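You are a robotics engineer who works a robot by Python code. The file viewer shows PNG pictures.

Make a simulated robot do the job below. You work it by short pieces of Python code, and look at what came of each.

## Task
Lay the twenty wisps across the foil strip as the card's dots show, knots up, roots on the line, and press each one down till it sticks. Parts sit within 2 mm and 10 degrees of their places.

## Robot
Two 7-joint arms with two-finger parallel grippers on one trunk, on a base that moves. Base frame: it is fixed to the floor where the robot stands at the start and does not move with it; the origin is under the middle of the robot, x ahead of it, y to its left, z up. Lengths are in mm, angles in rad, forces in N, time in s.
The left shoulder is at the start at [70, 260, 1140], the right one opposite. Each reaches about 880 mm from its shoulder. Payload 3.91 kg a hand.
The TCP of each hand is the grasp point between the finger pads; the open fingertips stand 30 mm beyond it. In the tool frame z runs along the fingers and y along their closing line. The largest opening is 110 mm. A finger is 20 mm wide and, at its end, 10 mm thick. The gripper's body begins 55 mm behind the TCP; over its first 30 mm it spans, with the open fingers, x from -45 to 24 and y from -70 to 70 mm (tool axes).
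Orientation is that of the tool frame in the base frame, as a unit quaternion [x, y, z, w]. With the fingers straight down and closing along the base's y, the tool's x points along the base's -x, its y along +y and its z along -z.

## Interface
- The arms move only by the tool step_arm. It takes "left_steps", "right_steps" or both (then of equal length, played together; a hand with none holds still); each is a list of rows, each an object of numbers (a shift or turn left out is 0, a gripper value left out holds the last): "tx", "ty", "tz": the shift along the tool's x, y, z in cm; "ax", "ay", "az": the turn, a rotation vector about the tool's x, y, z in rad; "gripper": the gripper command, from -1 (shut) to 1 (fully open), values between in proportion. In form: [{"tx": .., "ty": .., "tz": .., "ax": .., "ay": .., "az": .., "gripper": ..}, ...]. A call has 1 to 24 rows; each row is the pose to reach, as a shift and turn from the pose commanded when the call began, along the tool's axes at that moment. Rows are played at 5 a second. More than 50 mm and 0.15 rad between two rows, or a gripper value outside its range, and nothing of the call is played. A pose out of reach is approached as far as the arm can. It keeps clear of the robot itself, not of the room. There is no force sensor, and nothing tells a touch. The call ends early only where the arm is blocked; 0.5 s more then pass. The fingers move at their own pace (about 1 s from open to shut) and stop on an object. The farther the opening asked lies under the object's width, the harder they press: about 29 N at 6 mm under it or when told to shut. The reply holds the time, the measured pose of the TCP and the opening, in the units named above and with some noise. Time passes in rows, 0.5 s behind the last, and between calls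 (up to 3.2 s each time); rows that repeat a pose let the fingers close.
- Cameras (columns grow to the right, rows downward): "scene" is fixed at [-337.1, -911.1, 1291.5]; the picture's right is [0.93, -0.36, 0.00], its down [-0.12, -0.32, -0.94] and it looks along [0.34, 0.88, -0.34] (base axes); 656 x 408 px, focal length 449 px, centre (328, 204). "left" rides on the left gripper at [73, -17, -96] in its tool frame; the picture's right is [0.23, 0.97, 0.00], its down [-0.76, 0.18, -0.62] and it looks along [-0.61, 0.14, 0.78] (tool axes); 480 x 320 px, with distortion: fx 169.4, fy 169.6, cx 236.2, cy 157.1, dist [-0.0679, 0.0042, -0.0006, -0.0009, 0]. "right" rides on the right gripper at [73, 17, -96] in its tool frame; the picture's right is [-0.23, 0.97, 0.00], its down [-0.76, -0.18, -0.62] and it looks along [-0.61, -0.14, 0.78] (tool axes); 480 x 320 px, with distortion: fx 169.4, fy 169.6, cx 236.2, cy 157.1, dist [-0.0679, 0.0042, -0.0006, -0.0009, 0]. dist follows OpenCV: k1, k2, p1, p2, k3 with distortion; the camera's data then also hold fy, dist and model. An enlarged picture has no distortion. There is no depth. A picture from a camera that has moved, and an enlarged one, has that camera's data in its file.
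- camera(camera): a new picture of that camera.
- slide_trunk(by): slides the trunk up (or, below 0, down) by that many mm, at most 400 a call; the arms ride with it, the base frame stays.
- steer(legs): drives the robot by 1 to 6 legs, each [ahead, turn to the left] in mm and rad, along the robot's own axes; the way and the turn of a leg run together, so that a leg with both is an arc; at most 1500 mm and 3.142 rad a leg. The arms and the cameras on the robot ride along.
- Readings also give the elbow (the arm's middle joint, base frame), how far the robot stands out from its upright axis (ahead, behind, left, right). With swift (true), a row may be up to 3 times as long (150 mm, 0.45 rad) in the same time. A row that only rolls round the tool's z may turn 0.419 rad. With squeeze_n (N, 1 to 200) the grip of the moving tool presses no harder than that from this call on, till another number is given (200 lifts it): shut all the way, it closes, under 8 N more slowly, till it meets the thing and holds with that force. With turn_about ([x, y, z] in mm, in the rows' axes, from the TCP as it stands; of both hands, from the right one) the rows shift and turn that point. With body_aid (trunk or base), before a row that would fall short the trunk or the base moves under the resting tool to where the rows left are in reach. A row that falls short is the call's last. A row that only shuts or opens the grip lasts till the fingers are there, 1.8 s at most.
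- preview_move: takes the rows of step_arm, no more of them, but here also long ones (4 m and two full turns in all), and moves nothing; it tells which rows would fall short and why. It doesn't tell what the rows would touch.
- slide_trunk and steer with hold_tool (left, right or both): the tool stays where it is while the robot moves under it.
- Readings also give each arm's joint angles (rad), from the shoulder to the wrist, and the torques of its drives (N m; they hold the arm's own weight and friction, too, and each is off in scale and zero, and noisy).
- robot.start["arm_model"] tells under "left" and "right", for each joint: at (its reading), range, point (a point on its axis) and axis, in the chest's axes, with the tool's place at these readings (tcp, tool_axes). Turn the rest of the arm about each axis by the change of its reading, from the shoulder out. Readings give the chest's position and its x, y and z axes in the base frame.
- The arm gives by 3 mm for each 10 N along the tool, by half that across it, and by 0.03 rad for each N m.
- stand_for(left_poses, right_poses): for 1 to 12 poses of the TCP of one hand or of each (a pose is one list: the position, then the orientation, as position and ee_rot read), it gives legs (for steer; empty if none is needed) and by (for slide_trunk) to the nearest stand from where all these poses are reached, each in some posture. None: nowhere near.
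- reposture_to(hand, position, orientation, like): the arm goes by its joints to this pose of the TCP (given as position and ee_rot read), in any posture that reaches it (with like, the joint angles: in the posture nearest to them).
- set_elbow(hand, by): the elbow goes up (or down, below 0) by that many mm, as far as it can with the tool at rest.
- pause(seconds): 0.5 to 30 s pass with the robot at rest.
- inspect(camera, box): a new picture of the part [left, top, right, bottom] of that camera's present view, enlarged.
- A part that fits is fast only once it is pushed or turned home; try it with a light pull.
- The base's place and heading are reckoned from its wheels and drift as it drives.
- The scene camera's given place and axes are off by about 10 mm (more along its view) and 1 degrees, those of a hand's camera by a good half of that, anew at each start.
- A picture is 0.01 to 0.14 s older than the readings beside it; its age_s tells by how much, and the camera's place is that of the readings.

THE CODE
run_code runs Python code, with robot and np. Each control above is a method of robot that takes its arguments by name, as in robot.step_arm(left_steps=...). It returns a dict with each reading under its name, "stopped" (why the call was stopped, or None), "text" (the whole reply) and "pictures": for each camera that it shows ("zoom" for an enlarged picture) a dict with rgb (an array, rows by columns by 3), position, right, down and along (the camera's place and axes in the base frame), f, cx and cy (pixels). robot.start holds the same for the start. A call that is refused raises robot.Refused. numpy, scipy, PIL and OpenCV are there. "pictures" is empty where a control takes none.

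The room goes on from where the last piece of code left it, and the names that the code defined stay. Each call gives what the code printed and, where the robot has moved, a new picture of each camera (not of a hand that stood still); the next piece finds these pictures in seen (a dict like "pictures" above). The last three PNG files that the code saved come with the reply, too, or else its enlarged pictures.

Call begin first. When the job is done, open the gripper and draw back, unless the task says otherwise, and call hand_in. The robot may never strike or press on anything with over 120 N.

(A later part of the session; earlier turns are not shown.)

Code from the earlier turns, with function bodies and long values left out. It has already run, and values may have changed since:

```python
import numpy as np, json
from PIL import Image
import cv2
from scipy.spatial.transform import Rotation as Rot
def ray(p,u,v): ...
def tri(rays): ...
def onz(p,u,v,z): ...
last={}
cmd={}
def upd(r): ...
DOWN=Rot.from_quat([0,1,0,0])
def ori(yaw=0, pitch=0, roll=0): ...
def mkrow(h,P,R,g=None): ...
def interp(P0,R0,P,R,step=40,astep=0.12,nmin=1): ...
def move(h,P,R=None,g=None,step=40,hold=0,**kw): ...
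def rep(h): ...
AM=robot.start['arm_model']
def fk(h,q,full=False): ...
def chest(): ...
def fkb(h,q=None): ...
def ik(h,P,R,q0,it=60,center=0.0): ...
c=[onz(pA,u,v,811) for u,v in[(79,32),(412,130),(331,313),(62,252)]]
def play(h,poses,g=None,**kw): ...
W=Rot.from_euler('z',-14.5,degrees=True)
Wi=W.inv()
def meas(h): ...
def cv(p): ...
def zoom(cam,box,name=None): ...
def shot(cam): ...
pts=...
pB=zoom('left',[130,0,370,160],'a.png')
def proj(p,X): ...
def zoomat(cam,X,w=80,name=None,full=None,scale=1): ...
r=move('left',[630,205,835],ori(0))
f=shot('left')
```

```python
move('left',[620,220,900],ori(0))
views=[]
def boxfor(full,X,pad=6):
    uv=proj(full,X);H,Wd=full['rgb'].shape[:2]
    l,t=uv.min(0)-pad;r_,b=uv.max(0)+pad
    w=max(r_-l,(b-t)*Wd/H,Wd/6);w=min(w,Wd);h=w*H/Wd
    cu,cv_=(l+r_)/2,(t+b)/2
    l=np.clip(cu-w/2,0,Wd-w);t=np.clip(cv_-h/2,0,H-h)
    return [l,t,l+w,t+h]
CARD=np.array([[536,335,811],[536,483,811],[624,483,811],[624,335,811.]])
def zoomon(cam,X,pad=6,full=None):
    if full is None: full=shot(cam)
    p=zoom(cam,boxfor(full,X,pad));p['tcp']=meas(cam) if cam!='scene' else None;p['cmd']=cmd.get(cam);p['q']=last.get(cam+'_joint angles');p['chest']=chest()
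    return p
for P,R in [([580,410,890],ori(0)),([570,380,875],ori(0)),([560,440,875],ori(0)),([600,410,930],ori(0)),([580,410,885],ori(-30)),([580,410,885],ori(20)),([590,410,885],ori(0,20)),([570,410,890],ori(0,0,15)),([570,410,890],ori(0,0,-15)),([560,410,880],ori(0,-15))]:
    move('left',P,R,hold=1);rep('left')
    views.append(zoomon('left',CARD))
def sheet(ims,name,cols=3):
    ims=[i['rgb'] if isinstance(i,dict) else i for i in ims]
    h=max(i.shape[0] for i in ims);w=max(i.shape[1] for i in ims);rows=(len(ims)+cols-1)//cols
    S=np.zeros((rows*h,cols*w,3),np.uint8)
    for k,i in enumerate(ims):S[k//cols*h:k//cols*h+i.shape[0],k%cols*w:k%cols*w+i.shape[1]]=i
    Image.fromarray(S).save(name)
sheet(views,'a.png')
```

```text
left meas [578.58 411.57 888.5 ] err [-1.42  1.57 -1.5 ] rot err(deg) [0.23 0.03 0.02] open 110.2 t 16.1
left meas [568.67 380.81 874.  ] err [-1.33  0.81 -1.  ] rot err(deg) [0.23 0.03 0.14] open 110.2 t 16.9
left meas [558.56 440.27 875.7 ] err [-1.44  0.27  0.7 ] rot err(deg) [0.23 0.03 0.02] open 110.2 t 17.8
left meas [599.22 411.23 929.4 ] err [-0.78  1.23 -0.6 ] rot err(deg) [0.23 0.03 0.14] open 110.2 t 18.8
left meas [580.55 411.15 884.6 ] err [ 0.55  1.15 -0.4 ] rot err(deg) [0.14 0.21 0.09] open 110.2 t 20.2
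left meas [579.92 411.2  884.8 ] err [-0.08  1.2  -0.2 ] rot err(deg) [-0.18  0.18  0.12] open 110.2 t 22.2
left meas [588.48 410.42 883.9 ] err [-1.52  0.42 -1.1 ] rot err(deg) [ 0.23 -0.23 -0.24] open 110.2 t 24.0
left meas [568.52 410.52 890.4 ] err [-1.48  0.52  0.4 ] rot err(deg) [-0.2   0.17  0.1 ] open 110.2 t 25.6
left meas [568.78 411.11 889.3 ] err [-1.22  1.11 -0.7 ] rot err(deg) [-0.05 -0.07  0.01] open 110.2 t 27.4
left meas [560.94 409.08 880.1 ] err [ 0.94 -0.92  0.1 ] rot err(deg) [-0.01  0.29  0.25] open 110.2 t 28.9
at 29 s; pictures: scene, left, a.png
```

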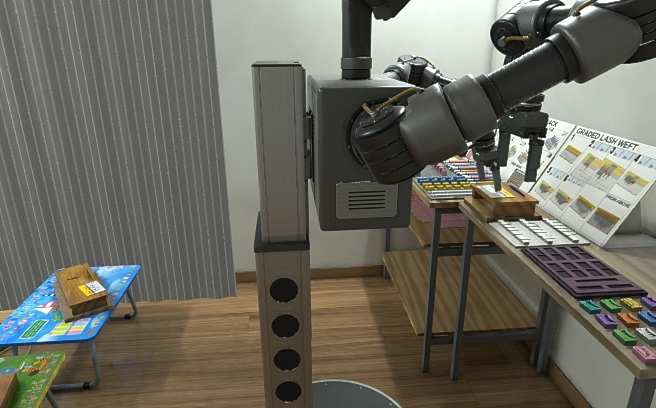

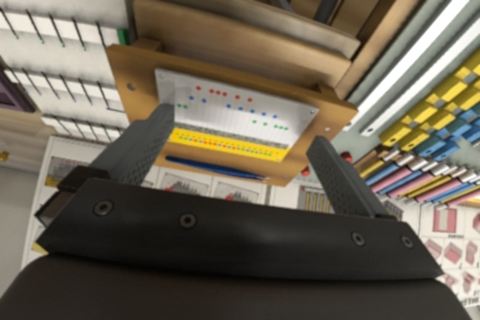

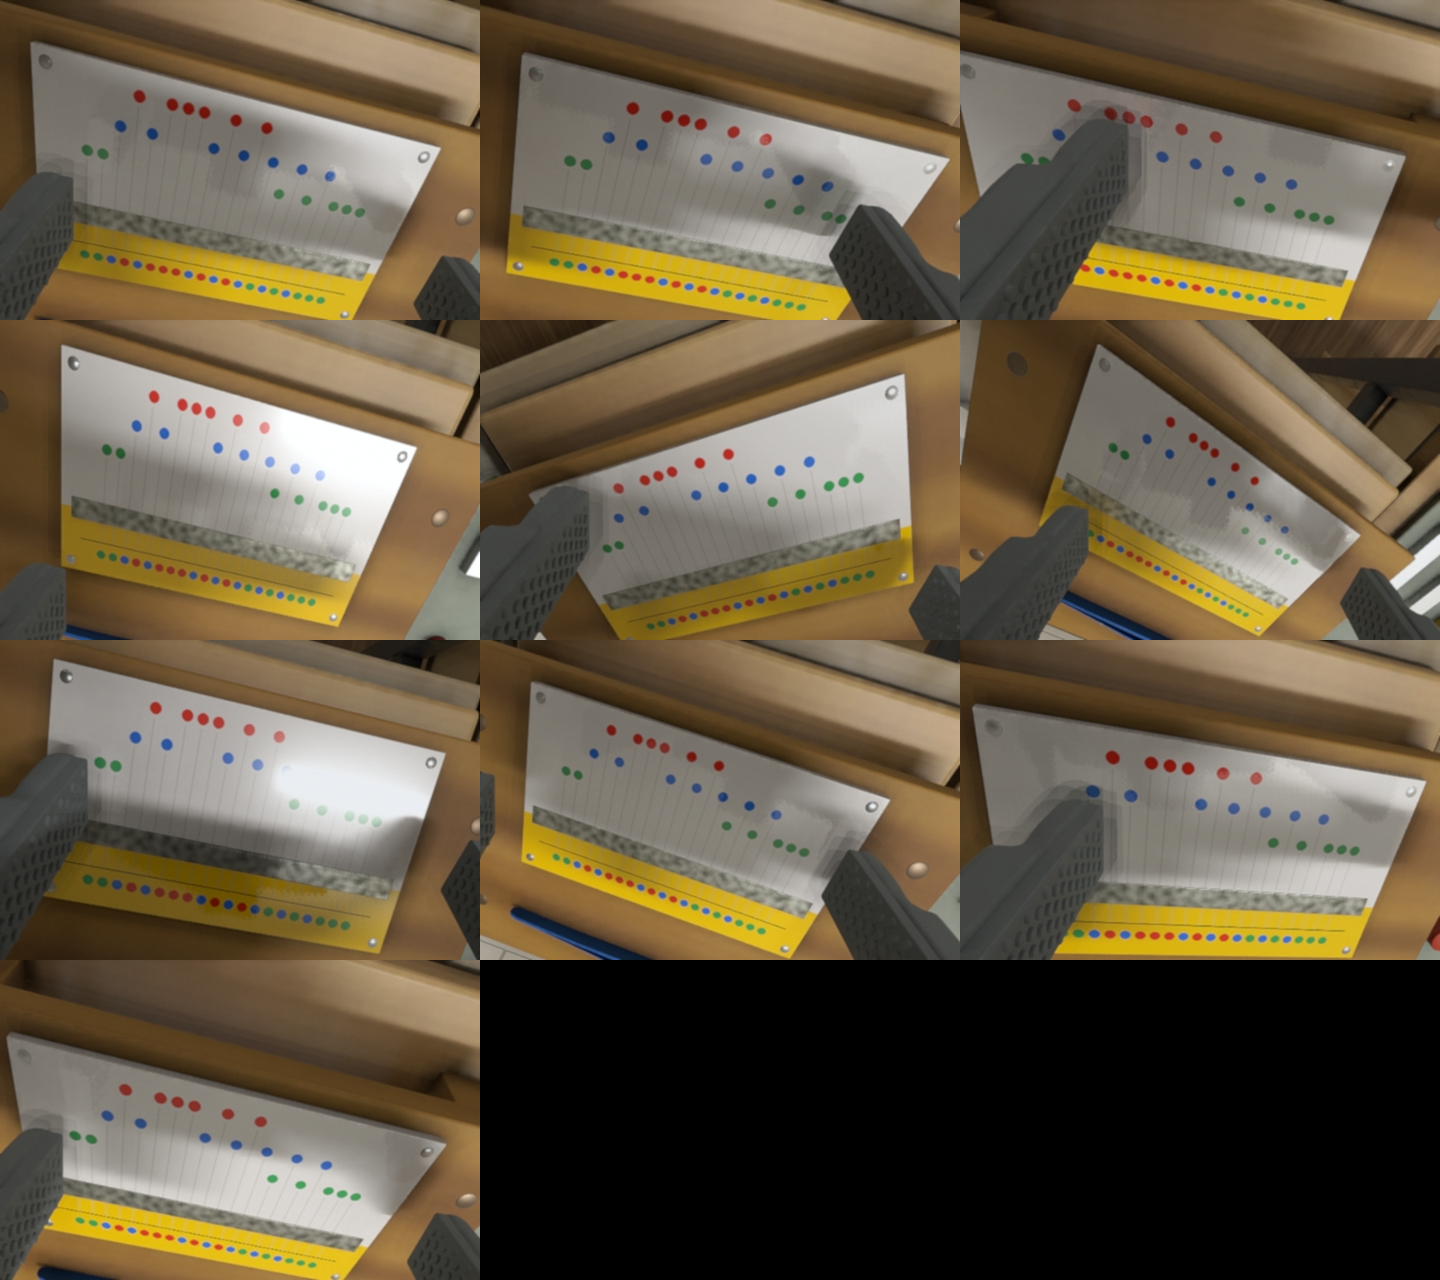

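```python
from scipy import ndimage as ndi
from scipy.optimize import least_squares
SEQ='GGGBGBGBRBRBRRRBRBGG'
def blobs(rgb,amin=6,amax=3000):
    im=cv2.GaussianBlur(rgb.astype(np.float32),(0,0),0.7)+4
    R_,G_,B_=im[...,0],im[...,1],im[...,2]
    sc={'R':(np.log(R_/G_)-1.0*np.maximum(0,np.log(G_/B_)-0.45)*0.3,0.50),'G':(np.log(G_/np.maximum(R_,B_)),0.10),'B':(np.log(B_/R_),0.22)}
    out=[]
    for c,(s,th) in sc.items():
        lab,n=ndi.label(s>th)
        for k,sl in enumerate(ndi.find_objects(lab)):
            m=lab[sl]==k+1
            if amin<=m.sum()<=amax:
                if sl[0].start==0 or sl[1].start==0 or sl[0].stop==s.shape[0] or sl[1].stop==s.shape[1]:continue
                w=np.minimum(s[sl]-th,0.15)*m;yy,xx=np.mgrid[sl]
                out.append((c,(xx*w).sum()/w.sum(),(yy*w).sum()/w.sum(),int(m.sum())))
    return out
p=views[0]
for b in blobs(p['rgb']):print(b[0],np.round(b[1:],1),onz(p,b[1],b[2],811))
```

```text
R [139.1  96.  106. ] [551.51 370.3  811.  ]
R [172.  104.2 107. ] [551.49 382.5  811.  ]
R [188.1 108.2 104. ] [551.48 388.57 811.  ]
R [204.1 112.1 102. ] [551.46 394.67 811.  ]
R [235.6 120.  101. ] [551.45 406.87 811.  ]
R [266.5 127.8  94. ] [551.44 419.09 811.  ]
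R [124.  261.5  38. ] [624.58 370.54 811.  ]
R [150.  266.6  36. ] [624.59 382.75 811.  ]
R [162.8 269.2  37. ] [624.64 388.86 811.  ]
R [175.3 271.6  35. ] [624.62 394.88 811.  ]
R [200.5 276.5  34. ] [624.64 407.1  811.  ]
R [225.2 281.3  33. ] [624.64 419.31 811.  ]
G [ 86.8 149.9 107. ] [575.88 352.13 811.  ]
G [102.5 153.4 108. ] [575.86 358.25 811.  ]
G [278.5 193.6  88. ] [575.83 431.4  811.  ]
G [305.9 200.   87. ] [575.84 443.63 811.  ]
G [332.9 206.1  82. ] [575.81 455.89 811.  ]
G [346.3 209.2  82. ] [575.83 462.03 811.  ]
G [359.5 212.1  76. ] [575.8  468.19 811.  ]
G [ 84.3 253.7  46. ] [624.53 352.34 811.  ]
G [ 97.7 256.4  45. ] [624.58 358.41 811.  ]
G [249.5 286.3  43. ] [624.76 431.58 811.  ]
G [273.4 290.9  44. ] [624.77 443.82 811.  ]
G [297.  295.5  40. ] [624.75 456.08 811.  ]
G [308.7 297.7  44. ] [624.73 462.23 811.  ]
G [320.2 300.   43. ] [624.75 468.33 811.  ]
B [120.1 125.8 117. ] [563.68 364.29 811.  ]
B [151.9 133.4 111. ] [563.67 376.47 811.  ]
B [213.4 148.1 105. ] [563.65 400.79 811.  ]
B [243.4 155.2 103. ] [563.63 413.   811.  ]
B [272.8 162.2 101. ] [563.59 425.24 811.  ]
B [301.6 169.1  99. ] [563.59 437.47 811.  ]
B [329.5 175.8  86. ] [563.61 449.58 811.  ]
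B [110.8 258.9  35. ] [624.53 364.45 811.  ]
B [137.  264.2  35. ] [624.66 376.64 811.  ]
B [188.  274.1  34. ] [624.62 401.01 811.  ]
B [213. 279.  31.] [624.67 413.26 811.  ]
B [237.4 283.8  32. ] [624.72 425.46 811.  ]
B [261.5 288.6  32. ] [624.75 437.69 811.  ]
B [285.3 293.1  30. ] [624.7  449.94 811.  ]
at 29 s; pictures: none, as the robot has not moved
```

```python
COLS=np.array(list(SEQ+SEQ))
def cardpts(pitch=6.0,L=(48,60,72)):
    # card frame: x along u (root dots at x=0), y along v; wisp 0 at the left
    ys=(9.5-np.arange(20))*pitch;Ld=dict(zip('GBR',L))
    return np.array([[0,y,0] for y in ys]+[[-Ld[c],y,0] for y,c in zip(ys,SEQ)],float)
def Rcam(p):
    M=np.c_[p['right'],p['down'],p['along']];U,_,Vt=np.linalg.svd(M);return U@Vt
def withpose(p,C,Rc):
    q=dict(p);q['position']=np.array(C);q['right'],q['down'],q['along']=Rc.T;return q
def corr(p,m):
    Rc=Rcam(p);return withpose(p,p['position']+Rc@m[:3],Rc@Rot.from_rotvec(m[3:6]).as_matrix())
def match(p,Xw,search=5.0,tol=1.0):
    bl=blobs(p['rgb'])
    if not bl:return [],np.zeros((0,2))
    z=Xw[:,2].mean()
    B=np.array([onz(p,b[1],b[2],z)[:2] for b in bl]);bc=np.array([b[0] for b in bl])
    same=COLS[:,None]==bc[None,:]
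    D=B[None]-Xw[:,None,:2]
    cands=D[same&(np.linalg.norm(D,axis=2)<search)]
    if len(cands)==0:return [],np.zeros((0,2))
    sc=[(np.maximum(0,2.0-np.linalg.norm(D-c_,axis=2))*same).max(1).sum() for c_ in cands]
    A=np.c_[np.zeros((2,2)),cands[int(np.argmax(sc))]]
    for t in(2.2,1.5,tol):
        pred=Xw[:,:2]+np.c_[Xw[:,:2]-Xw[:,:2].mean(0),np.ones(40)]@A.T
        d=np.linalg.norm(B[None]-pred[:,None],axis=2)+1e3*(~same)
        j=d.argmin(1);ok=d.min(1)<t
        if ok.sum()>=8:
            Q=np.c_[Xw[ok,:2]-Xw[:,:2].mean(0),np.ones(ok.sum())]
            A=np.linalg.solve(Q.T@Q+np.diag([20,20,0]),Q.T@(B[j[ok]]-Xw[ok,:2])).T
    return np.where(ok)[0],np.array([[bl[k][1],bl[k][2]] for k in j[ok]])
X0=cardpts(6.1,(48.8,61,73.2))+[624.6,410.3,811]
for p in views:
    p['idx'],p['uv']=match(p,X0,7);print(len(p['idx']),end=' ')
def res(x):
    X=Rot.from_rotvec(x[9:12]).apply(cardpts(x[12],x[13:16]))+x[6:9]
    return np.concatenate([(proj(corr(p,x[:6]),X[p['idx']])-p['uv']).ravel() for p in views])
x0=np.r_[np.zeros(6),624.6,410.3,811,0,0,0,6.1,48.8,61,73.2]
s=least_squares(res,x0,loss='soft_l1',x_scale='jac');print(s.x,np.degrees(s.x[3:6]),np.degrees(s.x[9:12]),np.sqrt((s.fun**2).mean()))
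xL=s.x
def pnp(p,X,uv):
    s=least_squares(lambda m:(proj(corr(p,m),X)-uv).ravel(),np.zeros(6),loss='soft_l1',f_scale=0.3,x_scale=[1,1,1,.01,.01,.01])
    return corr(p,s.x),s.x,s.fun
X=Rot.from_rotvec(xL[9:12]).apply(cardpts(xL[12],xL[13:16]))+xL[6:9]
for p in views:
    pc=corr(p,xL[:6]);q,m,f_=pnp(pc,X[p['idx']],p['uv'])
    print(q['position']-pc['position'],np.degrees(Rcam(pc)@m[3:]),'rms',f_.std().round(2),'nominal cam in tool',p['tcp'][1].inv().apply(p['position']-p['tcp'][0]))
```

```text
40 39 23 39 40 39 34 40 37 0 [ -3.99  -3.5    8.01  -0.03  -0.02   0.01 611.69 400.74 835.65   0.    -0.04  -0.02   5.07  40.39  50.54  60.72] [-1.64 -1.23  0.71] [ 0.15 -2.11 -1.31] 5.496260024138838
[-0.77 -0.21  0.52] [-0.14  0.01 -0.18] rms 0.09 nominal cam in tool [ 71.03 -16.29 -97.63]
[-0.    0.1  -0.32] [ 0.   -0.1   0.11] rms 0.12 nominal cam in tool [ 71.5  -16.05 -97.23]
[ 0.33 -8.92 -1.33] [-0.23 -0.08 -0.02] rms 0.07 nominal cam in tool [ 73.42 -15.05 -97.32]
[0.56 0.12 2.2 ] [-0.07  0.23 -0.06] rms 0.08 nominal cam in tool [ 72.53 -15.28 -97.33]
[ 0.03 -2.22 -0.27] [ 0.71 -0.15  0.1 ] rms 0.08 nominal cam in tool [ 74.29 -16.46 -97.18]
[0.39 2.12 0.2 ] [-0.57 -0.17 -0.62] rms 0.12 nominal cam in tool [ 73.1  -16.04 -97.27]
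[0.34 0.24 0.19] [ 0.04  0.04 -0.04] rms 0.32 nominal cam in tool [ 74.06 -16.31 -96.5 ]
[-0.34  1.61  0.68] [-0.18  0.15 -0.56] rms 0.07 nominal cam in tool [ 70.96 -17.6  -96.35]
[-0.36  1.77 -1.67] [-0.15 -0.38  0.39] rms 0.11 nominal cam in tool [ 72.49 -16.71 -98.63]
numpy/_core/_methods.py:222: RuntimeWarning: Degrees of freedom <= 0 for slice
  ret = _var(a, axis=axis, dtype=dtype, out=out, ddof=ddof,
numpy/_core/_methods.py:180: RuntimeWarning: invalid value encountered in divide
  arrmean = um.true_divide(arrmean, div, out=arrmean,
numpy/_core/_methods.py:214: RuntimeWarning: invalid value encountered in scalar divide
  ret = ret.dtype.type(ret / rcount)
[0. 0. 0.] [0. 0. 0.] rms nan nominal cam in tool [ 72.38 -16.92 -96.64]
at 29 s; pictures: none, as the robot has not moved
```

```python
allviews=list(views)
views=[allviews[i] for i in (0,1,3,4,5,6,7,8)]
s=least_squares(res,x0,loss='soft_l1',x_scale='jac');print(s.x,np.degrees(s.x[3:6]),np.degrees(s.x[9:12]),np.sqrt((s.fun**2).mean()))
xL=s.x
X=Rot.from_rotvec(xL[9:12]).apply(cardpts(xL[12],xL[13:16]))+xL[6:9]
views=allviews
for p in views:
    p['idx'],p['uv']=match(corr(p,xL[:6]),X,6);print(len(p['idx']),end=' ')
s=least_squares(res,xL,loss='soft_l1',x_scale='jac');print(s.x,np.degrees(s.x[3:6]),np.degrees(s.x[9:12]),np.sqrt((s.fun**2).mean()))
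xL=s.x
X=Rot.from_rotvec(xL[9:12]).apply(cardpts(xL[12],xL[13:16]))+xL[6:9]
for p in views:
    pc=corr(p,xL[:6]);q,m,f_=pnp(pc,X[p['idx']],p['uv'])
    print(q['position']-pc['position'],np.degrees(Rcam(pc)@m[3:]),'rms',f_.std().round(2),'nom cam in tool',p['tcp'][1].inv().apply(p['position']-p['tcp'][0]),'in cmd',p['cmd'][1].inv().apply(p['position']-p['cmd'][0]))
r=robot.camera(camera='left');print(r.keys(),r['pictures']['left']['position'],r['pictures']['left']['along'].tolist())
r=robot.inspect(camera='left',box=[0,0,100,100]);print(r.keys(),r['pictures']['zoom']['position'],r['pictures']['zoom']['along'].tolist())
```

```text
[ -7.58  -1.22  10.71  -0.01   0.    -0.   611.66 400.95 834.8    0.01  -0.02   0.     5.01  39.95  49.96  60.  ] [-0.74  0.05 -0.03] [ 0.57 -1.06  0.07] 1.5515458846490384
40 39 36 39 40 39 34 40 38 40 [ -5.43  -1.31  10.06  -0.02  -0.01   0.01 611.6  400.8  835.88   0.    -0.02  -0.01   5.01  39.9   49.91  59.97] [-0.91 -0.69  0.3 ] [ 0.23 -1.29 -0.63] 1.5417511517046627
[-0.88 -0.67  0.44] [-0.06  0.01 -0.16] rms 0.08 nom cam in tool [ 71.03 -16.29 -97.63] in cmd [ 72.4  -15.13 -96.1 ]
[ 0.22  0.   -0.06] [ 0.07 -0.08  0.12] rms 0.11 nom cam in tool [ 71.5  -16.05 -97.23] in cmd [ 72.75 -15.8  -96.2 ]
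[ 0.19  0.05 -0.9 ] [-0.13 -0.09  0.03] rms 0.22 nom cam in tool [ 73.42 -15.05 -97.32] in cmd [ 74.81 -15.19 -98.  ]
[ 0.57 -0.12  1.28] [-0.01  0.18 -0.04] rms 0.07 nom cam in tool [ 72.53 -15.28 -97.33] in cmd [ 73.22 -14.61 -96.7 ]
[ 0.27 -1.7  -0.2 ] [ 0.44 -0.05  0.14] rms 0.07 nom cam in tool [ 74.29 -16.46 -97.18] in cmd [ 73.93 -15.34 -97.1 ]
[0.27 1.   0.04] [-0.27 -0.14 -0.6 ] rms 0.11 nom cam in tool [ 73.1  -16.04 -97.27] in cmd [ 72.34 -14.86 -97.4 ]
[0.17 0.34 0.53] [-0.13  0.05  0.01] rms 0.32 nom cam in tool [ 74.06 -16.31 -96.5 ] in cmd [ 75.54 -16.21 -94.57]
[-0.53  0.71  0.51] [-0.09  0.   -0.31] rms 0.07 nom cam in tool [ 70.96 -17.6  -96.35] in cmd [ 72.17 -17.03 -97.1 ]
[-0.1   1.42 -1.27] [-0.06 -0.15  0.23] rms 0.43 nom cam in tool [ 72.49 -16.71 -98.63] in cmd [ 73.81 -15.77 -97.61]
[-0.48  0.85 -0.38] [ 0.01 -0.1  -0.1 ] rms 0.08 nom cam in tool [ 72.38 -16.92 -96.64] in cmd [ 70.88 -18.23 -96.85]
dict_keys(['stopped', 'text', 'taken', 'pictures']) [549.7 262.5 955.2] [0.7974, -0.0567, -0.6009]
dict_keys(['stopped', 'text', '2.29 times; it has an f, cx and cy of its own', 'pictures']) [549.7 262.5 955.2] [0.7974, -0.0567, -0.6009]
at 29 s; pictures: 080_zoom.png
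```

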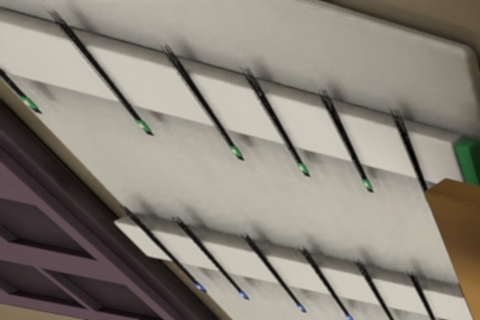

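```python
XC=cardpts(5.0,(40,50,60))
def fitfree(p,X0):
    q,m,f_=pnp(p,X0[p['idx']],p['uv']);return q['position'],Rcam(q)
Xw=XC+xL[6:9]
true=[fitfree(corr(p,xL[:6]),Xw) for p in views]
def src(p,k):
    if k=='cmd':return p['cmd']
    if k=='tcp':return p['tcp']
    if k=='pic':
        Rn=Rot.from_matrix(Rcam(p))*Rnom.inv();return p['position']-Rn.apply([73,-17,-96]),Rn
    if k=='fk':
        P,T=fk('left',p['q']);c,C=p['chest'];return Wi.apply(C@P+c),Wi*Rot.from_matrix(C@T)
    if k=='fk0':
        P,T=fk('left',p['q']);c,C=views[0]['chest'];return Wi.apply(C@P+c),Wi*Rot.from_matrix(C@T)
p0=robot.start['pictures']['left'];Rnom=DOWN.inv()*Rot.from_matrix(Rcam(p0))
print(Rnom.as_matrix().T.round(4).tolist())
for k in('cmd','tcp','pic','fk','fk0'):
    def rr(x,show=False):
        o=[]
        for p,(C,Rc) in zip(views,true):
            P,R=src(p,k)
            Rk=Rot.from_rotvec(x[9:12]);Ct=Rk.apply(C-xL[6:9])+xL[6:9]+x[6:9];Rt=Rk*Rot.from_matrix(Rc)*(Rnom*Rot.from_rotvec(x[3:6])).inv()
            Pt=Ct-Rt.apply(np.array([73,-17,-96])+x[:3])
            o.append(np.r_[Pt-P,(Rt*R.inv()).as_rotvec()*200])
        return np.array(o) if show else np.ravel(o)
    s=least_squares(rr,np.zeros(12));o=rr(s.x,True)
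    print(k,'mount',s.x[:3],np.degrees(s.x[3:6]),'card',s.x[6:9]+xL[6:9],np.degrees(s.x[9:12]),'rms',o.std(0)[:3],np.degrees(o.std(0)[3:]/200))
```

```text
[[0.227, 0.9739, 0.0002], [-0.7614, 0.1775, -0.6235], [-0.6072, 0.1414, 0.7818]]
cmd mount [-9.06 -4.37 12.6 ] [ 0.05 -0.67  0.58] card [612.28 398.56 829.6 ] [ 0.22 -0.15 -0.85] rms [0.61 0.64 0.39] [0.15 0.16 0.25]
tcp mount [-8.8  -3.97  9.94] [ 0.06 -0.94  0.64] card [611.33 399.02 831.75] [ 0.13 -0.11 -0.99] rms [0.63 0.52 0.43] [0.06 0.06 0.25]
pic mount [-8.69 -4.77  8.51] [ 0.14 -0.62  0.36] card [611.26 399.79 834.21] [ 0.16  0.02 -0.55] rms [0.54 0.64 0.44] [0.06 0.03 0.21]
fk mount [-7.97 -5.11  8.35] [ 0.16 -1.03  0.57] card [610.19 397.86 833.95] [-0.05 -0.03 -0.93] rms [0.57 0.84 0.64] [0.06 0.07 0.27]
fk0 mount [-7.48 -4.71  9.33] [ 0.16 -0.76  0.46] card [610.24 398.66 832.77] [ 0.12  0.01 -0.68] rms [0.44 0.63 0.79] [0.06 0.05 0.27]
at 29 s; pictures: none, as the robot has not moved
```

```python
MOUNT={'left':np.r_[Rnom.inv().apply([-8.69,-4.77,8.51]),np.radians([0.14,-0.62,0.36])],'right':np.zeros(6),'scene':np.zeros(6)}
print(MOUNT['left'])
def fin(cam,p):
    p=cv(p);raw=p;p=corr(p,MOUNT[cam]);p['raw']={k:raw[k] for k in('position','right','down','along')}
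    if cam!='scene':p['tcp']=meas(cam);p['cmd']=cmd[cam]
    return p
def zoom(cam,box,name=None):
    r=robot.inspect(camera=cam,box=[float(b) for b in box])
    p=fin(cam,r['pictures']['zoom'])
    if name: Image.fromarray(p['rgb']).save(name)
    return p
def shot(cam):
    r=robot.camera(camera=cam);return fin(cam,r['pictures'][cam])
def zoomon(cam,X,pad=6,full=None):
    if full is None: full=shot(cam)
    return zoom(cam,boxfor(full,X,pad))
CARD=np.array([[540,340,834],[540,462,834],[620,462,834],[620,340,834.]])
move('left',[560,400,920],ori(0))
tv=[]
TRAY=np.array([[530,120,780],[530,290,780],[700,290,780],[700,120,780.]])
for P,R in [([610,230,900],ori(0)),([610,170,870],ori(0)),([560,200,870],ori(0)),([610,200,870],ori(0))]:
    move('left',P,R,hold=2);rep('left');tv.append(zoomon('left',TRAY,0))
sheet([cv2.resize(p['rgb'],None,fx=1.5,fy=1.5,interpolation=cv2.INTER_CUBIC) for p in tv],'a.png',2)
for p in tv:
    print([(b[0],round(b[1]),round(b[2]),b[3]) for b in blobs(p['rgb'],3,100)])
```

```text
[-6.62  0.46 11.26  0.   -0.01  0.01]
left meas [611.95 229.02 899.2 ] err [ 1.95 -0.98 -0.8 ] rot err(deg) [0.08 0.24 0.14] open 110.2 t 31.8
left meas [609.12 171.27 870.5 ] err [-0.88  1.27  0.5 ] rot err(deg) [0.08 0.24 0.14] open 110.2 t 32.9
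left meas [559.05 199.53 869.3 ] err [-0.95 -0.47 -0.7 ] rot err(deg) [0.08 0.24 0.02] open 110.2 t 34.1
left meas [610.08 199.51 870.5 ] err [ 0.08 -0.49  0.5 ] rot err(deg) [-0.11 -0.01  0.14] open 110.2 t 35.3
[('R', 463, 261, 4), ('R', 288, 285, 81), ('G', 113, 74, 39), ('G', 175, 86, 41), ('G', 221, 101, 32), ('G', 256, 111, 29), ('G', 290, 120, 23), ('G', 323, 130, 26), ('G', 443, 256, 12), ('G', 450, 258, 12), ('B', 287, 230, 3), ('B', 457, 260, 4), ('B', 470, 263, 4)]
[('R', 241, 306, 70), ('G', 106, 115, 31), ('G', 165, 127, 31), ('G', 209, 141, 28), ('G', 242, 150, 27), ('G', 274, 158, 22), ('G', 304, 167, 23), ('G', 426, 294, 6), ('G', 432, 295, 7), ('B', 89, 223, 3)]
[('G', 82, 94, 47), ('G', 157, 106, 39), ('G', 213, 120, 30), ('G', 256, 130, 19), ('G', 297, 140, 26), ('G', 337, 149, 37), ('B', 75, 211, 9), ('B', 108, 216, 8), ('B', 149, 225, 6), ('B', 185, 232, 7), ('B', 220, 238, 5), ('B', 254, 244, 4), ('B', 287, 250, 7)]
[('R', 255, 292, 75), ('G', 99, 92, 40), ('G', 161, 105, 38), ('G', 207, 119, 30), ('G', 242, 129, 29), ('G', 275, 138, 24), ('G', 307, 147, 25), ('G', 430, 277, 8), ('G', 437, 278, 10)]
at 35 s; pictures: scene, left, a.png
```

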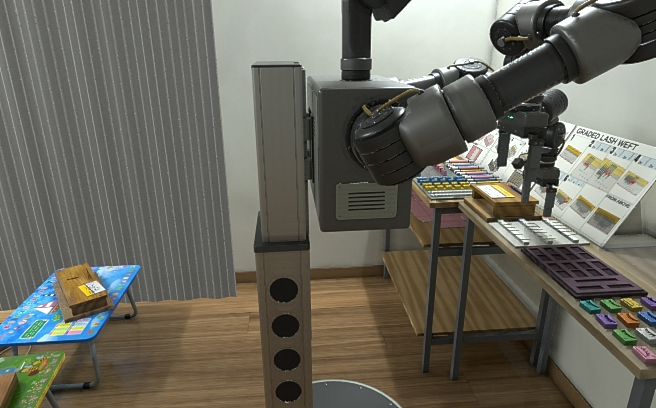

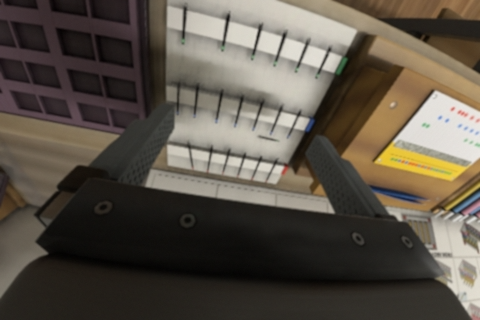

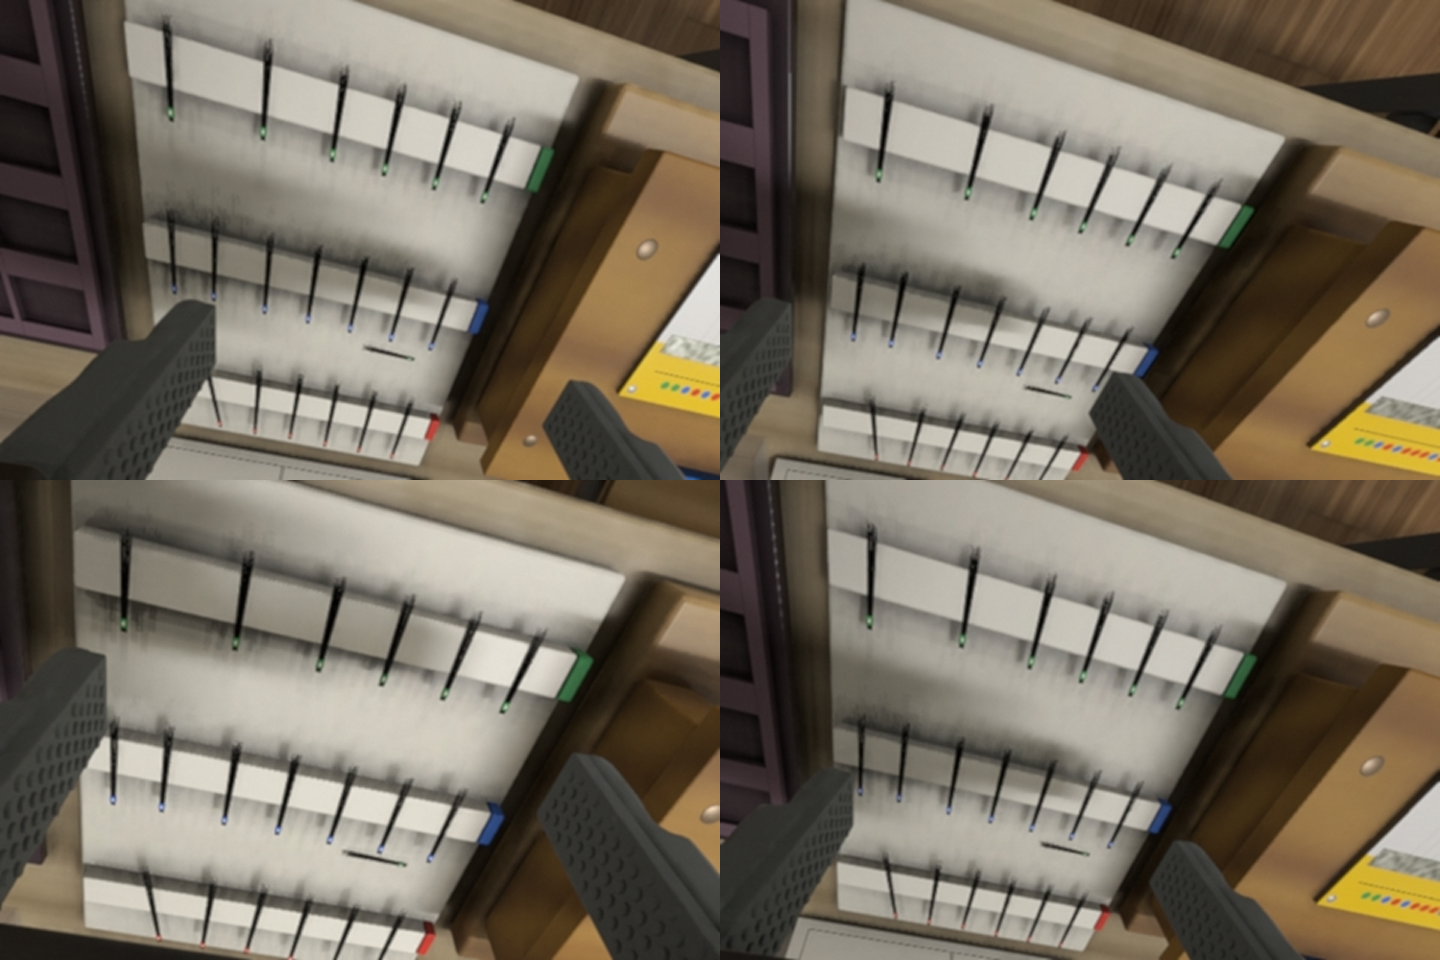

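```python
G=[[b for b in blobs(p['rgb'],15,100) if b[0]=='G'][:6] for p in tv]
for k in range(6):
    print(tri([ray(p,g[k][1],g[k][2]) for p,g in zip(tv,G)]))
print('fallen',tri([ray(tv[0],410/1.5,358/1.5),ray(tv[1],(1067-720)/1.5,396/1.5),ray(tv[2],402/1.5,(864-480)/1.5),ray(tv[3],(1085-720)/1.5,(854-480)/1.5)]))
def ortho(p,u0,u1,v0,v1,z,res=0.2,grid=0):
    # picture with +u up and +v to the left
    us=np.arange(u1,u0,-res);vs=np.arange(v1,v0,-res)
    U,V=np.meshgrid(us,vs,indexing='ij')
    uv=proj(p,np.c_[U.ravel(),V.ravel(),np.full(U.size,z)]).astype(np.float32)
    im=cv2.remap(p['rgb'],uv[:,0].reshape(U.shape),uv[:,1].reshape(U.shape),cv2.INTER_CUBIC)
    if grid:
        for u in np.arange(np.ceil(u0/grid)*grid,u1,grid):
            y=int(round((u1-u)/res));cv2.line(im,(0,y),(8,y),(255,0,255),1);cv2.putText(im,'%d'%u,(9,y+4),0,0.35,(255,0,255),1)
        for v in np.arange(np.ceil(v0/grid)*grid,v1,grid):
            x=int(round((v1-v)/res));cv2.line(im,(x,0),(x,8),(255,0,255),1);cv2.putText(im,'%d'%v,(x-10,19),0,0.35,(255,0,255),1)
    return im
zg=np.mean([tri([ray(p,g[k][1],g[k][2]) for p,g in zip(tv,G)])[0][2] for k in range(6)])
Image.fromarray(ortho(tv[3],510,720,100,330,zg,0.25,20)).save('a.png')
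```

```text
(array([566.12, 130.5 , 776.41]), [0.93, 0.74, 0.54, 1.03])
(array([564.22, 167.25, 776.17]), [1.03, 0.72, 0.57, 0.76])
(array([565.33, 196.49, 775.98]), [1.06, 0.69, 0.65, 0.46])
(array([565.74, 219.43, 775.86]), [1.26, 0.77, 0.73, 0.33])
(array([565.64, 241.95, 777.  ]), [1.01, 0.55, 0.52, 0.18])
(array([566.  , 264.83, 776.97]), [1.22, 0.63, 0.57, 0.09])
fallen (array([655.81, 257.26, 767.23]), [0.81, 0.77, 0.8, 0.74])
at 35 s; pictures: a.png
```

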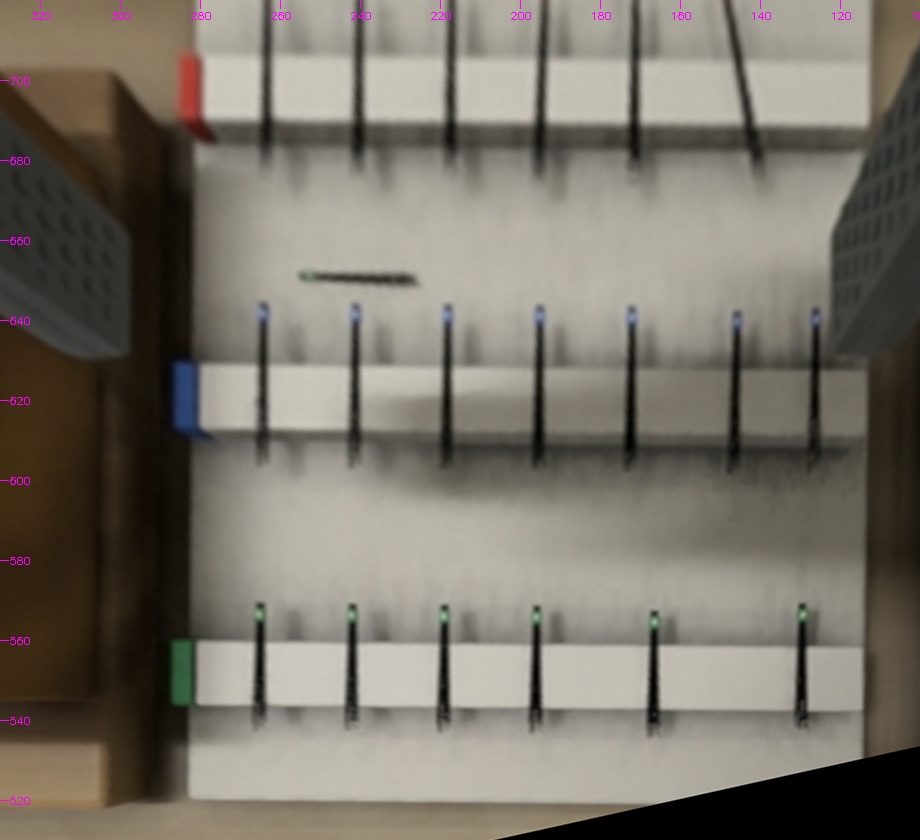

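```python
def tochest(P,R):
    c,C=chest();return C.T@(W.apply(P)-c),C.T@(W*R).as_matrix()
def best_ik(h,P,R,n=12,seed=0):
    rg=np.array(AM[h]['range']);rs=np.random.RandomState(seed);out=[]
    Pc,Rc=tochest(P,R)
    for k in range(n):
        q0=last[h+'_joint angles'] if k==0 else rs.uniform(rg[:,0],rg[:,1])*0.7+0.3*rg.mean(1)
        q,e,m=ik(h,Pc,Rc,q0,center=0.2)
        q=(q+np.pi)%(2*np.pi)-np.pi;m=np.minimum(q-rg[:,0],rg[:,1]-q)
        if e<2e-3 and m.min()>0:out.append((m.min(),q,fk(h,q,True)[2][3],k))
    return sorted(out,key=lambda a:-a[0])
for psi in(20,35,50):
  for C in([400,330,855],[420,280,855],[400,380,855]):
    R=ori(psi,-70);P=np.array(C)-R.apply([73,17,-96])
    o=best_ik('right',P,R,6)
    print(psi,C,P,[(round(a[0],2),a[1],a[2],a[3]) for a in o[:1]])
```

```text
20 [400, 330, 855] [514.05 353.42 890.76] []
20 [420, 280, 855] [534.05 303.42 890.76] []
20 [400, 380, 855] [514.05 403.42 890.76] []
35 [400, 330, 855] [504.1  382.14 890.76] []
35 [420, 280, 855] [524.1  332.14 890.76] []
35 [400, 380, 855] [504.1  432.14 890.76] []
50 [400, 330, 855] [487.06 407.3  890.76] []
50 [420, 280, 855] [507.06 357.3  890.76] [(np.float64(0.02), array([ 1.02, -0.38, -1.54,  1.19,  0.02, -0.77,  1.13]), array([ 360.74,  -90.86, -175.51]), 3)]
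50 [400, 380, 855] [487.06 457.3  890.76] []
at 35 s; pictures: none, as the robot has not moved
```

```python
for psi,pit in((90,-70),(65,-70),(65,-55),(45,-70)):
  for C in([560,-20,860],[500,-20,860],[560,100,850],[480,100,850]):
    R=ori(psi,pit);P=np.array(C)-R.apply([73,17,-96])
    o=best_ik('right',P,R,5)
    print(psi,pit,C,P,[(float(round(a[0],2)),a[1],a[2],a[3]) for a in o[:1]])
```

```text
90 -70 [560, -20, 860] [577.    95.18 895.76] [(0.7, array([ 1.26,  0.3 , -1.54,  1.4 , -0.39,  0.34,  1.12]), array([ 423.29, -343.46, -110.69]), 3)]
90 -70 [500, -20, 860] [517.    95.18 895.76] [(0.77, array([ 1.2 ,  0.37, -1.5 ,  1.65, -0.4 ,  0.15,  1.13]), array([ 409.64, -369.21, -129.48]), 3)]
90 -70 [560, 100, 850] [577.   215.18 885.76] [(0.39, array([ 1.29, -0.01, -1.65,  1.11, -0.27,  0.34,  1.19]), array([ 432.85, -226.74, -105.92]), 3)]
90 -70 [480, 100, 850] [497.   215.18 885.76] [(0.48, array([ 1.21,  0.08, -1.58,  1.47, -0.31,  0.05,  1.17]), array([ 425.14, -260.56, -133.7 ]), 3)]
65 -70 [560, -20, 860] [624.08  77.2  895.76] [(0.75, array([ 1.18,  0.35, -1.46,  1.53, -0.28, -0.15,  1.23]), array([ 409.52, -360.46, -136.64]), 3)]
65 -70 [500, -20, 860] [564.08  77.2  895.76] [(0.75, array([ 1.11,  0.4 , -1.43,  1.77, -0.28, -0.32,  1.22]), array([ 394.02, -380.61, -156.58]), 3)]
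65 -70 [560, 100, 850] [624.08 197.2  885.76] [(0.45, array([ 1.21,  0.05, -1.55,  1.26, -0.2 , -0.18,  1.27]), array([ 425.31, -246.26, -132.49]), 3)]
65 -70 [480, 100, 850] [544.08 197.2  885.76] [(0.51, array([ 1.13,  0.11, -1.53,  1.58, -0.19, -0.44,  1.24]), array([ 413.56, -270.89, -160.78]), 3)]
65 -55 [560, -20, 860] [626.34  82.03 864.73] [(0.66, array([ 1.3 ,  0.26, -1.55,  1.44, -0.5 , -0.17,  1.39]), array([ 430.3 , -328.13,  -97.83]), 3)]
65 -55 [500, -20, 860] [566.34  82.03 864.73] [(0.72, array([ 1.26,  0.32, -1.54,  1.69, -0.52, -0.35,  1.45]), array([ 421.84, -349.49, -110.61]), 3)]
65 -55 [560, 100, 850] [626.34 202.03 854.73] [(0.34, array([ 1.31, -0.06, -1.6 ,  1.12, -0.46, -0.16,  1.4 ]), array([ 432.77, -207.64,  -98.16]), 3)]
65 -55 [480, 100, 850] [546.34 202.03 854.73] [(0.42, array([ 1.24,  0.02, -1.56,  1.47, -0.5 , -0.44,  1.46]), array([ 428.4 , -235.96, -122.31]), 3)]
45 -70 [560, -20, 860] [653.46  49.42 895.76] [(0.76, array([ 1.13,  0.35, -1.44,  1.61, -0.17, -0.54,  1.28]), array([ 401.84, -362.66, -152.92]), 3)]
45 -70 [500, -20, 860] [593.46  49.42 895.76] [(0.68, array([ 1.06,  0.4 , -1.43,  1.83, -0.13, -0.71,  1.24]), array([ 386.52, -379.44, -172.04]), 3)]
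45 -70 [560, 100, 850] [653.46 169.42 885.76] [(0.45, array([ 1.16,  0.05, -1.53,  1.34, -0.1 , -0.57,  1.31]), array([ 418.69, -248.22, -149.23]), 3)]
45 -70 [480, 100, 850] [573.46 169.42 885.76] [(0.5, array([ 1.07,  0.1 , -1.53,  1.63, -0.02, -0.81,  1.21]), array([ 404.  , -267.17, -179.97]), 3)]
at 35 s; pictures: none, as the robot has not moved
```

```python
move('left',[600,230,930],ori(0));move('left',[580,400,910],ori(0),g=-1,hold=3);rep('left')
pv=robot.preview_move(right_steps=[mkrow('right',[450,-100,1030],ori(45,-20)),mkrow('right',[520,-50,1000],ori(90,-70)),mkrow('right',[577,95,896],ori(90,-70)),mkrow('right',[577,215,886],ori(90,-70))]);print(pv['text'])
p=zoom('left',[190,70,310,150],'a.png')
```

```text
left meas [579.23 400.69 910.5 ] err [-0.77  0.69  0.5 ] rot err(deg) [ 0.13 -0.1   0.02] open 0.0 t 38.1
right hand would fall short: row 1, 2, 3, 4 (row 1: joint 7 at its end (1 is at the shoulder); short by 54.0 mm and 0.541 rad; another posture of the arm reaches the last pose; with body_aid the robot looks for a place from which the rows are in reach)
at 38 s; pictures: scene, left, a.png
```

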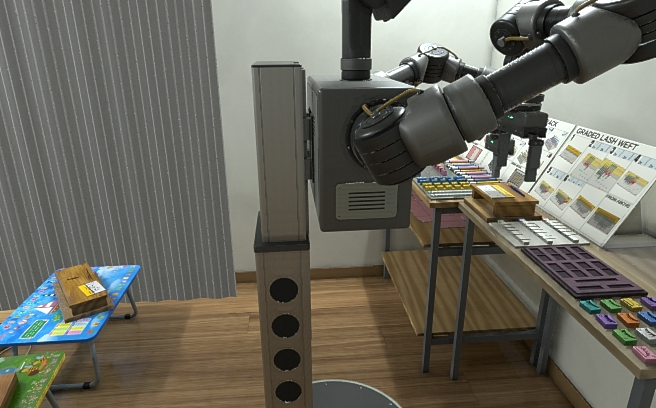

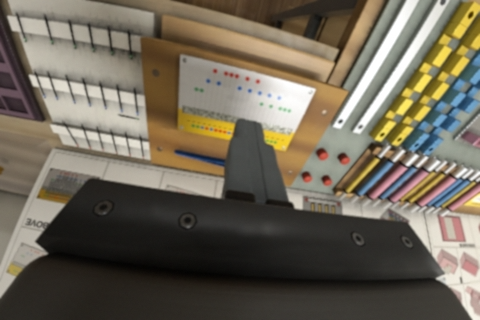

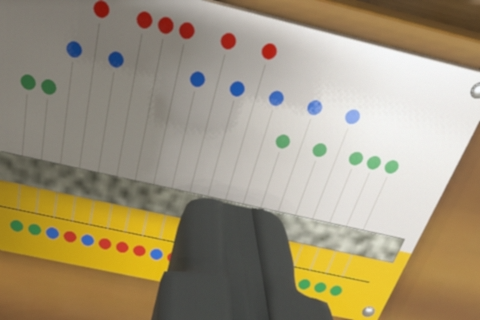

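```python
def repost(h,P,R,like=None):
    kw={} if like is None else dict(like=[float(a) for a in like])
    r=upd(robot.reposture_to(hand=h,position=[float(a) for a in W.apply(P)],orientation=[float(a) for a in (W*R).as_quat()],**kw))
    print(r['text']);cmd[h]=(np.array(P,float),R);rep(h);return r
P=[480,-80,1030];R=ori(90,-70)
o=best_ik('right',np.array(P,float),R,6);print(o[0])
r=repost('right',P,R,o[0][1])
```

```text
(np.float64(0.46545055535644364), array([ 1.22,  0.82, -1.08,  2.05, -0.72,  0.32,  1.33]), array([ 335.77, -518.74,  -81.02]), 1)
time_s: 42.8
left_position: [661.5, 242.5, 910.3]
left_ee_rot: [0.126, 0.992, 0.001, 0.0]
left_opening: 0.0
left_joint angles: [1.948, 0.688, -2.203, 1.442, -1.223, 0.333, 2.286]
left_joint torques: [22.96, -4.07, 7.47, -1.41, -0.03, 0.05, -0.15]
left_elbow: [470.5, 378.2, 1235.8]
right_position: [445.7, -197.1, 1031.1]
right_ee_rot: [-0.501, 0.649, 0.35, 0.452]
right_opening: 110.1
right_joint angles: [1.197, 0.81, -1.042, 2.044, -0.752, 0.312, 1.323]
right_joint torques: [18.5, 3.05, 7.29, 2.7, 2.18, 0.09, -0.17]
right_elbow: [197.9, -584.8, 1052.4]
trunk travel left (down, up): [-651.0, 289.0]
robot x, y, heading: [-2.8, 3.8, -0.251]
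stands out: [635.0, 284.0, 564.0, 594.0]
chest position: [0.5, -0.4, 1141.7]
chest axes: [[0.9694, -0.2454, -0.0004], [0.2454, 0.9694, -0.0001], [0.0004, 0.0001, 1.0]]
right meas [ 480.85  -79.23 1031.1 ] err [0.85 0.77 1.1 ] rot err(deg) [-0.23  0.08 -0.11] open 110.1 t 42.8
at 43 s; pictures: scene, right
```

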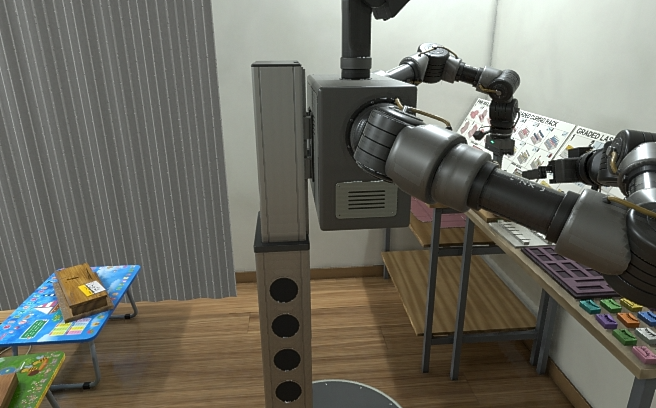

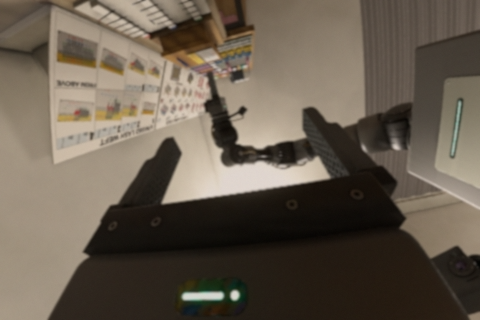

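```python
def rightcam(C,psi=90,pit=-70,**kw):
    R=ori(psi,pit);return move('right',np.array(C,float)-R.apply([73,17,-96]),R,**kw)
def virt(p,X,wmm=60,size=(720,480),up=(0,0,1)):
    X=np.array(X,float);a=X-p['position'];D=np.linalg.norm(a);a/=D
    r_=np.cross(a,up);r_/=np.linalg.norm(r_);d=np.cross(a,r_)
    s=wmm/size[0];xx,yy=np.meshgrid((np.arange(size[0])-size[0]/2)*s,(np.arange(size[1])-size[1]/2)*s)
    uv=proj(p,X+xx.reshape(-1,1)*r_+yy.reshape(-1,1)*d).astype(np.float32)
    im=cv2.remap(p['rgb'],uv[:,0].reshape(xx.shape),uv[:,1].reshape(xx.shape),cv2.INTER_CUBIC)
    return dict(rgb=im,position=p['position'],right=r_,down=d,along=a,f=D/s,cx=size[0]/2,cy=size[1]/2)
def save(im,name,gamma=1.0):
    im=im['rgb'] if isinstance(im,dict) else im
    if gamma!=1:im=(255*(im/255.)**gamma).astype(np.uint8)
    Image.fromarray(im).save(name)
rightcam([560,0,920]);rightcam([570,150,875],hold=2);rep('right');print(last['right_joint angles'],Wi.apply(last['right_elbow']))
move('left',[580,380,905],ori(0),hold=2);rep('left')
p=zoomat('right',[580,380,875],80)
save(virt(p,[580,380,875],90,(900,600)),'a.png',0.7)
```

```text
right meas [585.82 262.95 910.  ] err [-1.18 -2.22 -0.76] rot err(deg) [-0.01 -0.05 -0.01] open 110.1 t 46.0
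[1.243, -0.18, -1.351, 0.867, -0.572, 0.316, 0.949] [ 420.21 -164.63 1026.7 ]
left meas [581.13 381.35 904.7 ] err [ 1.13  1.35 -0.3 ] rot err(deg) [0.11 0.01 0.02] open 0.0 t 46.9
at 47 s; pictures: scene, right, left, a.png
```

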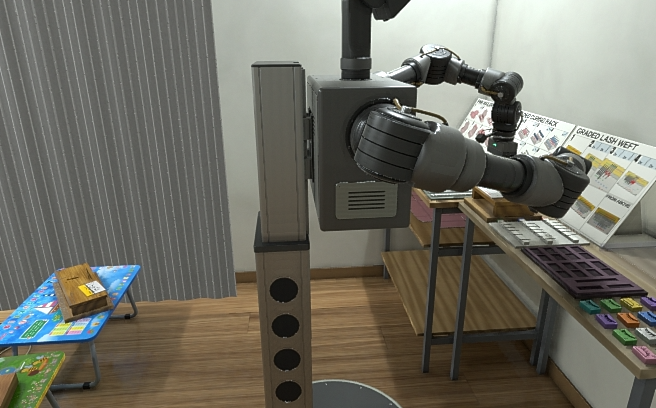

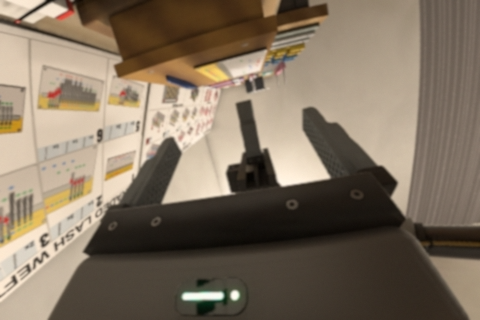

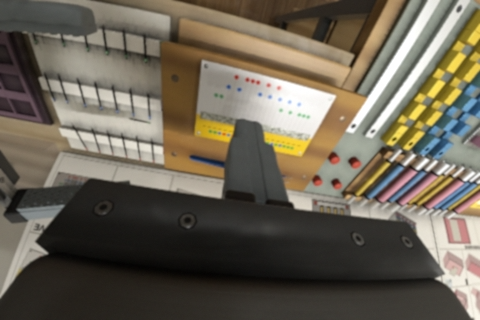

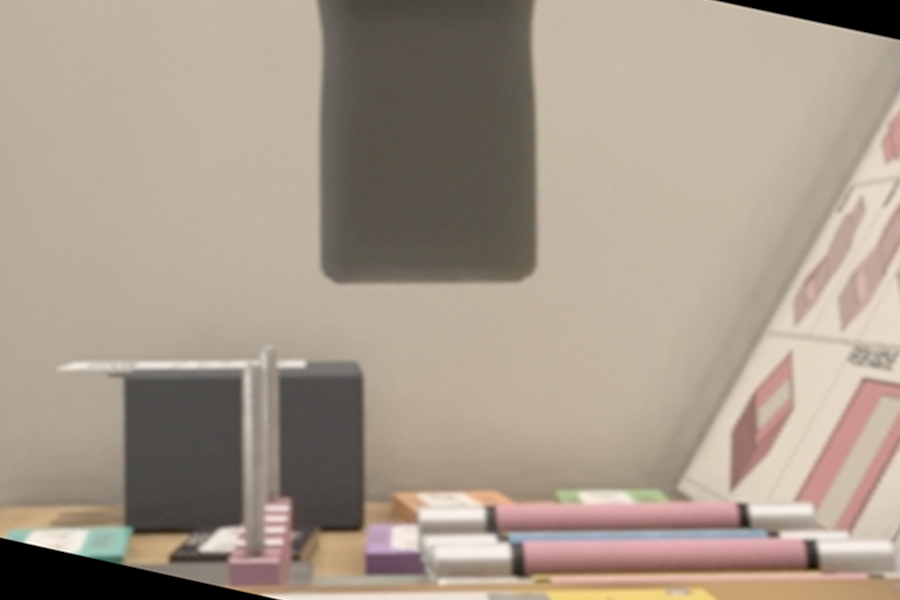

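```python
def G_(mm): return -1+2*mm/110.
move('left',[580,380,905],ori(-90),g=G_(6),hold=4);rep('left')
p=zoomat('right',[580,380,880],80)
save(virt(p,[580,380,880],70,(900,600)),'a.png',0.6)
move('left',[580,380,905],ori(0),hold=2);rep('left')
p=zoom('left',[210,95,290,148.3]);save(cv2.resize(p['rgb'],None,fx=2,fy=2,interpolation=cv2.INTER_CUBIC),'b.png',0.6)
pF6=p
```

```text
left meas [579.17 380.53 904.4 ] err [-0.83  0.53 -0.6 ] rot err(deg) [-0.13  0.39 -0.04] open 5.9 t 50.6
left meas [579.19 380.44 904.3 ] err [-0.81  0.44 -0.7 ] rot err(deg) [-0.13  0.1   0.02] open 5.9 t 53.9
at 54 s; pictures: scene, left, a.png, b.png
```

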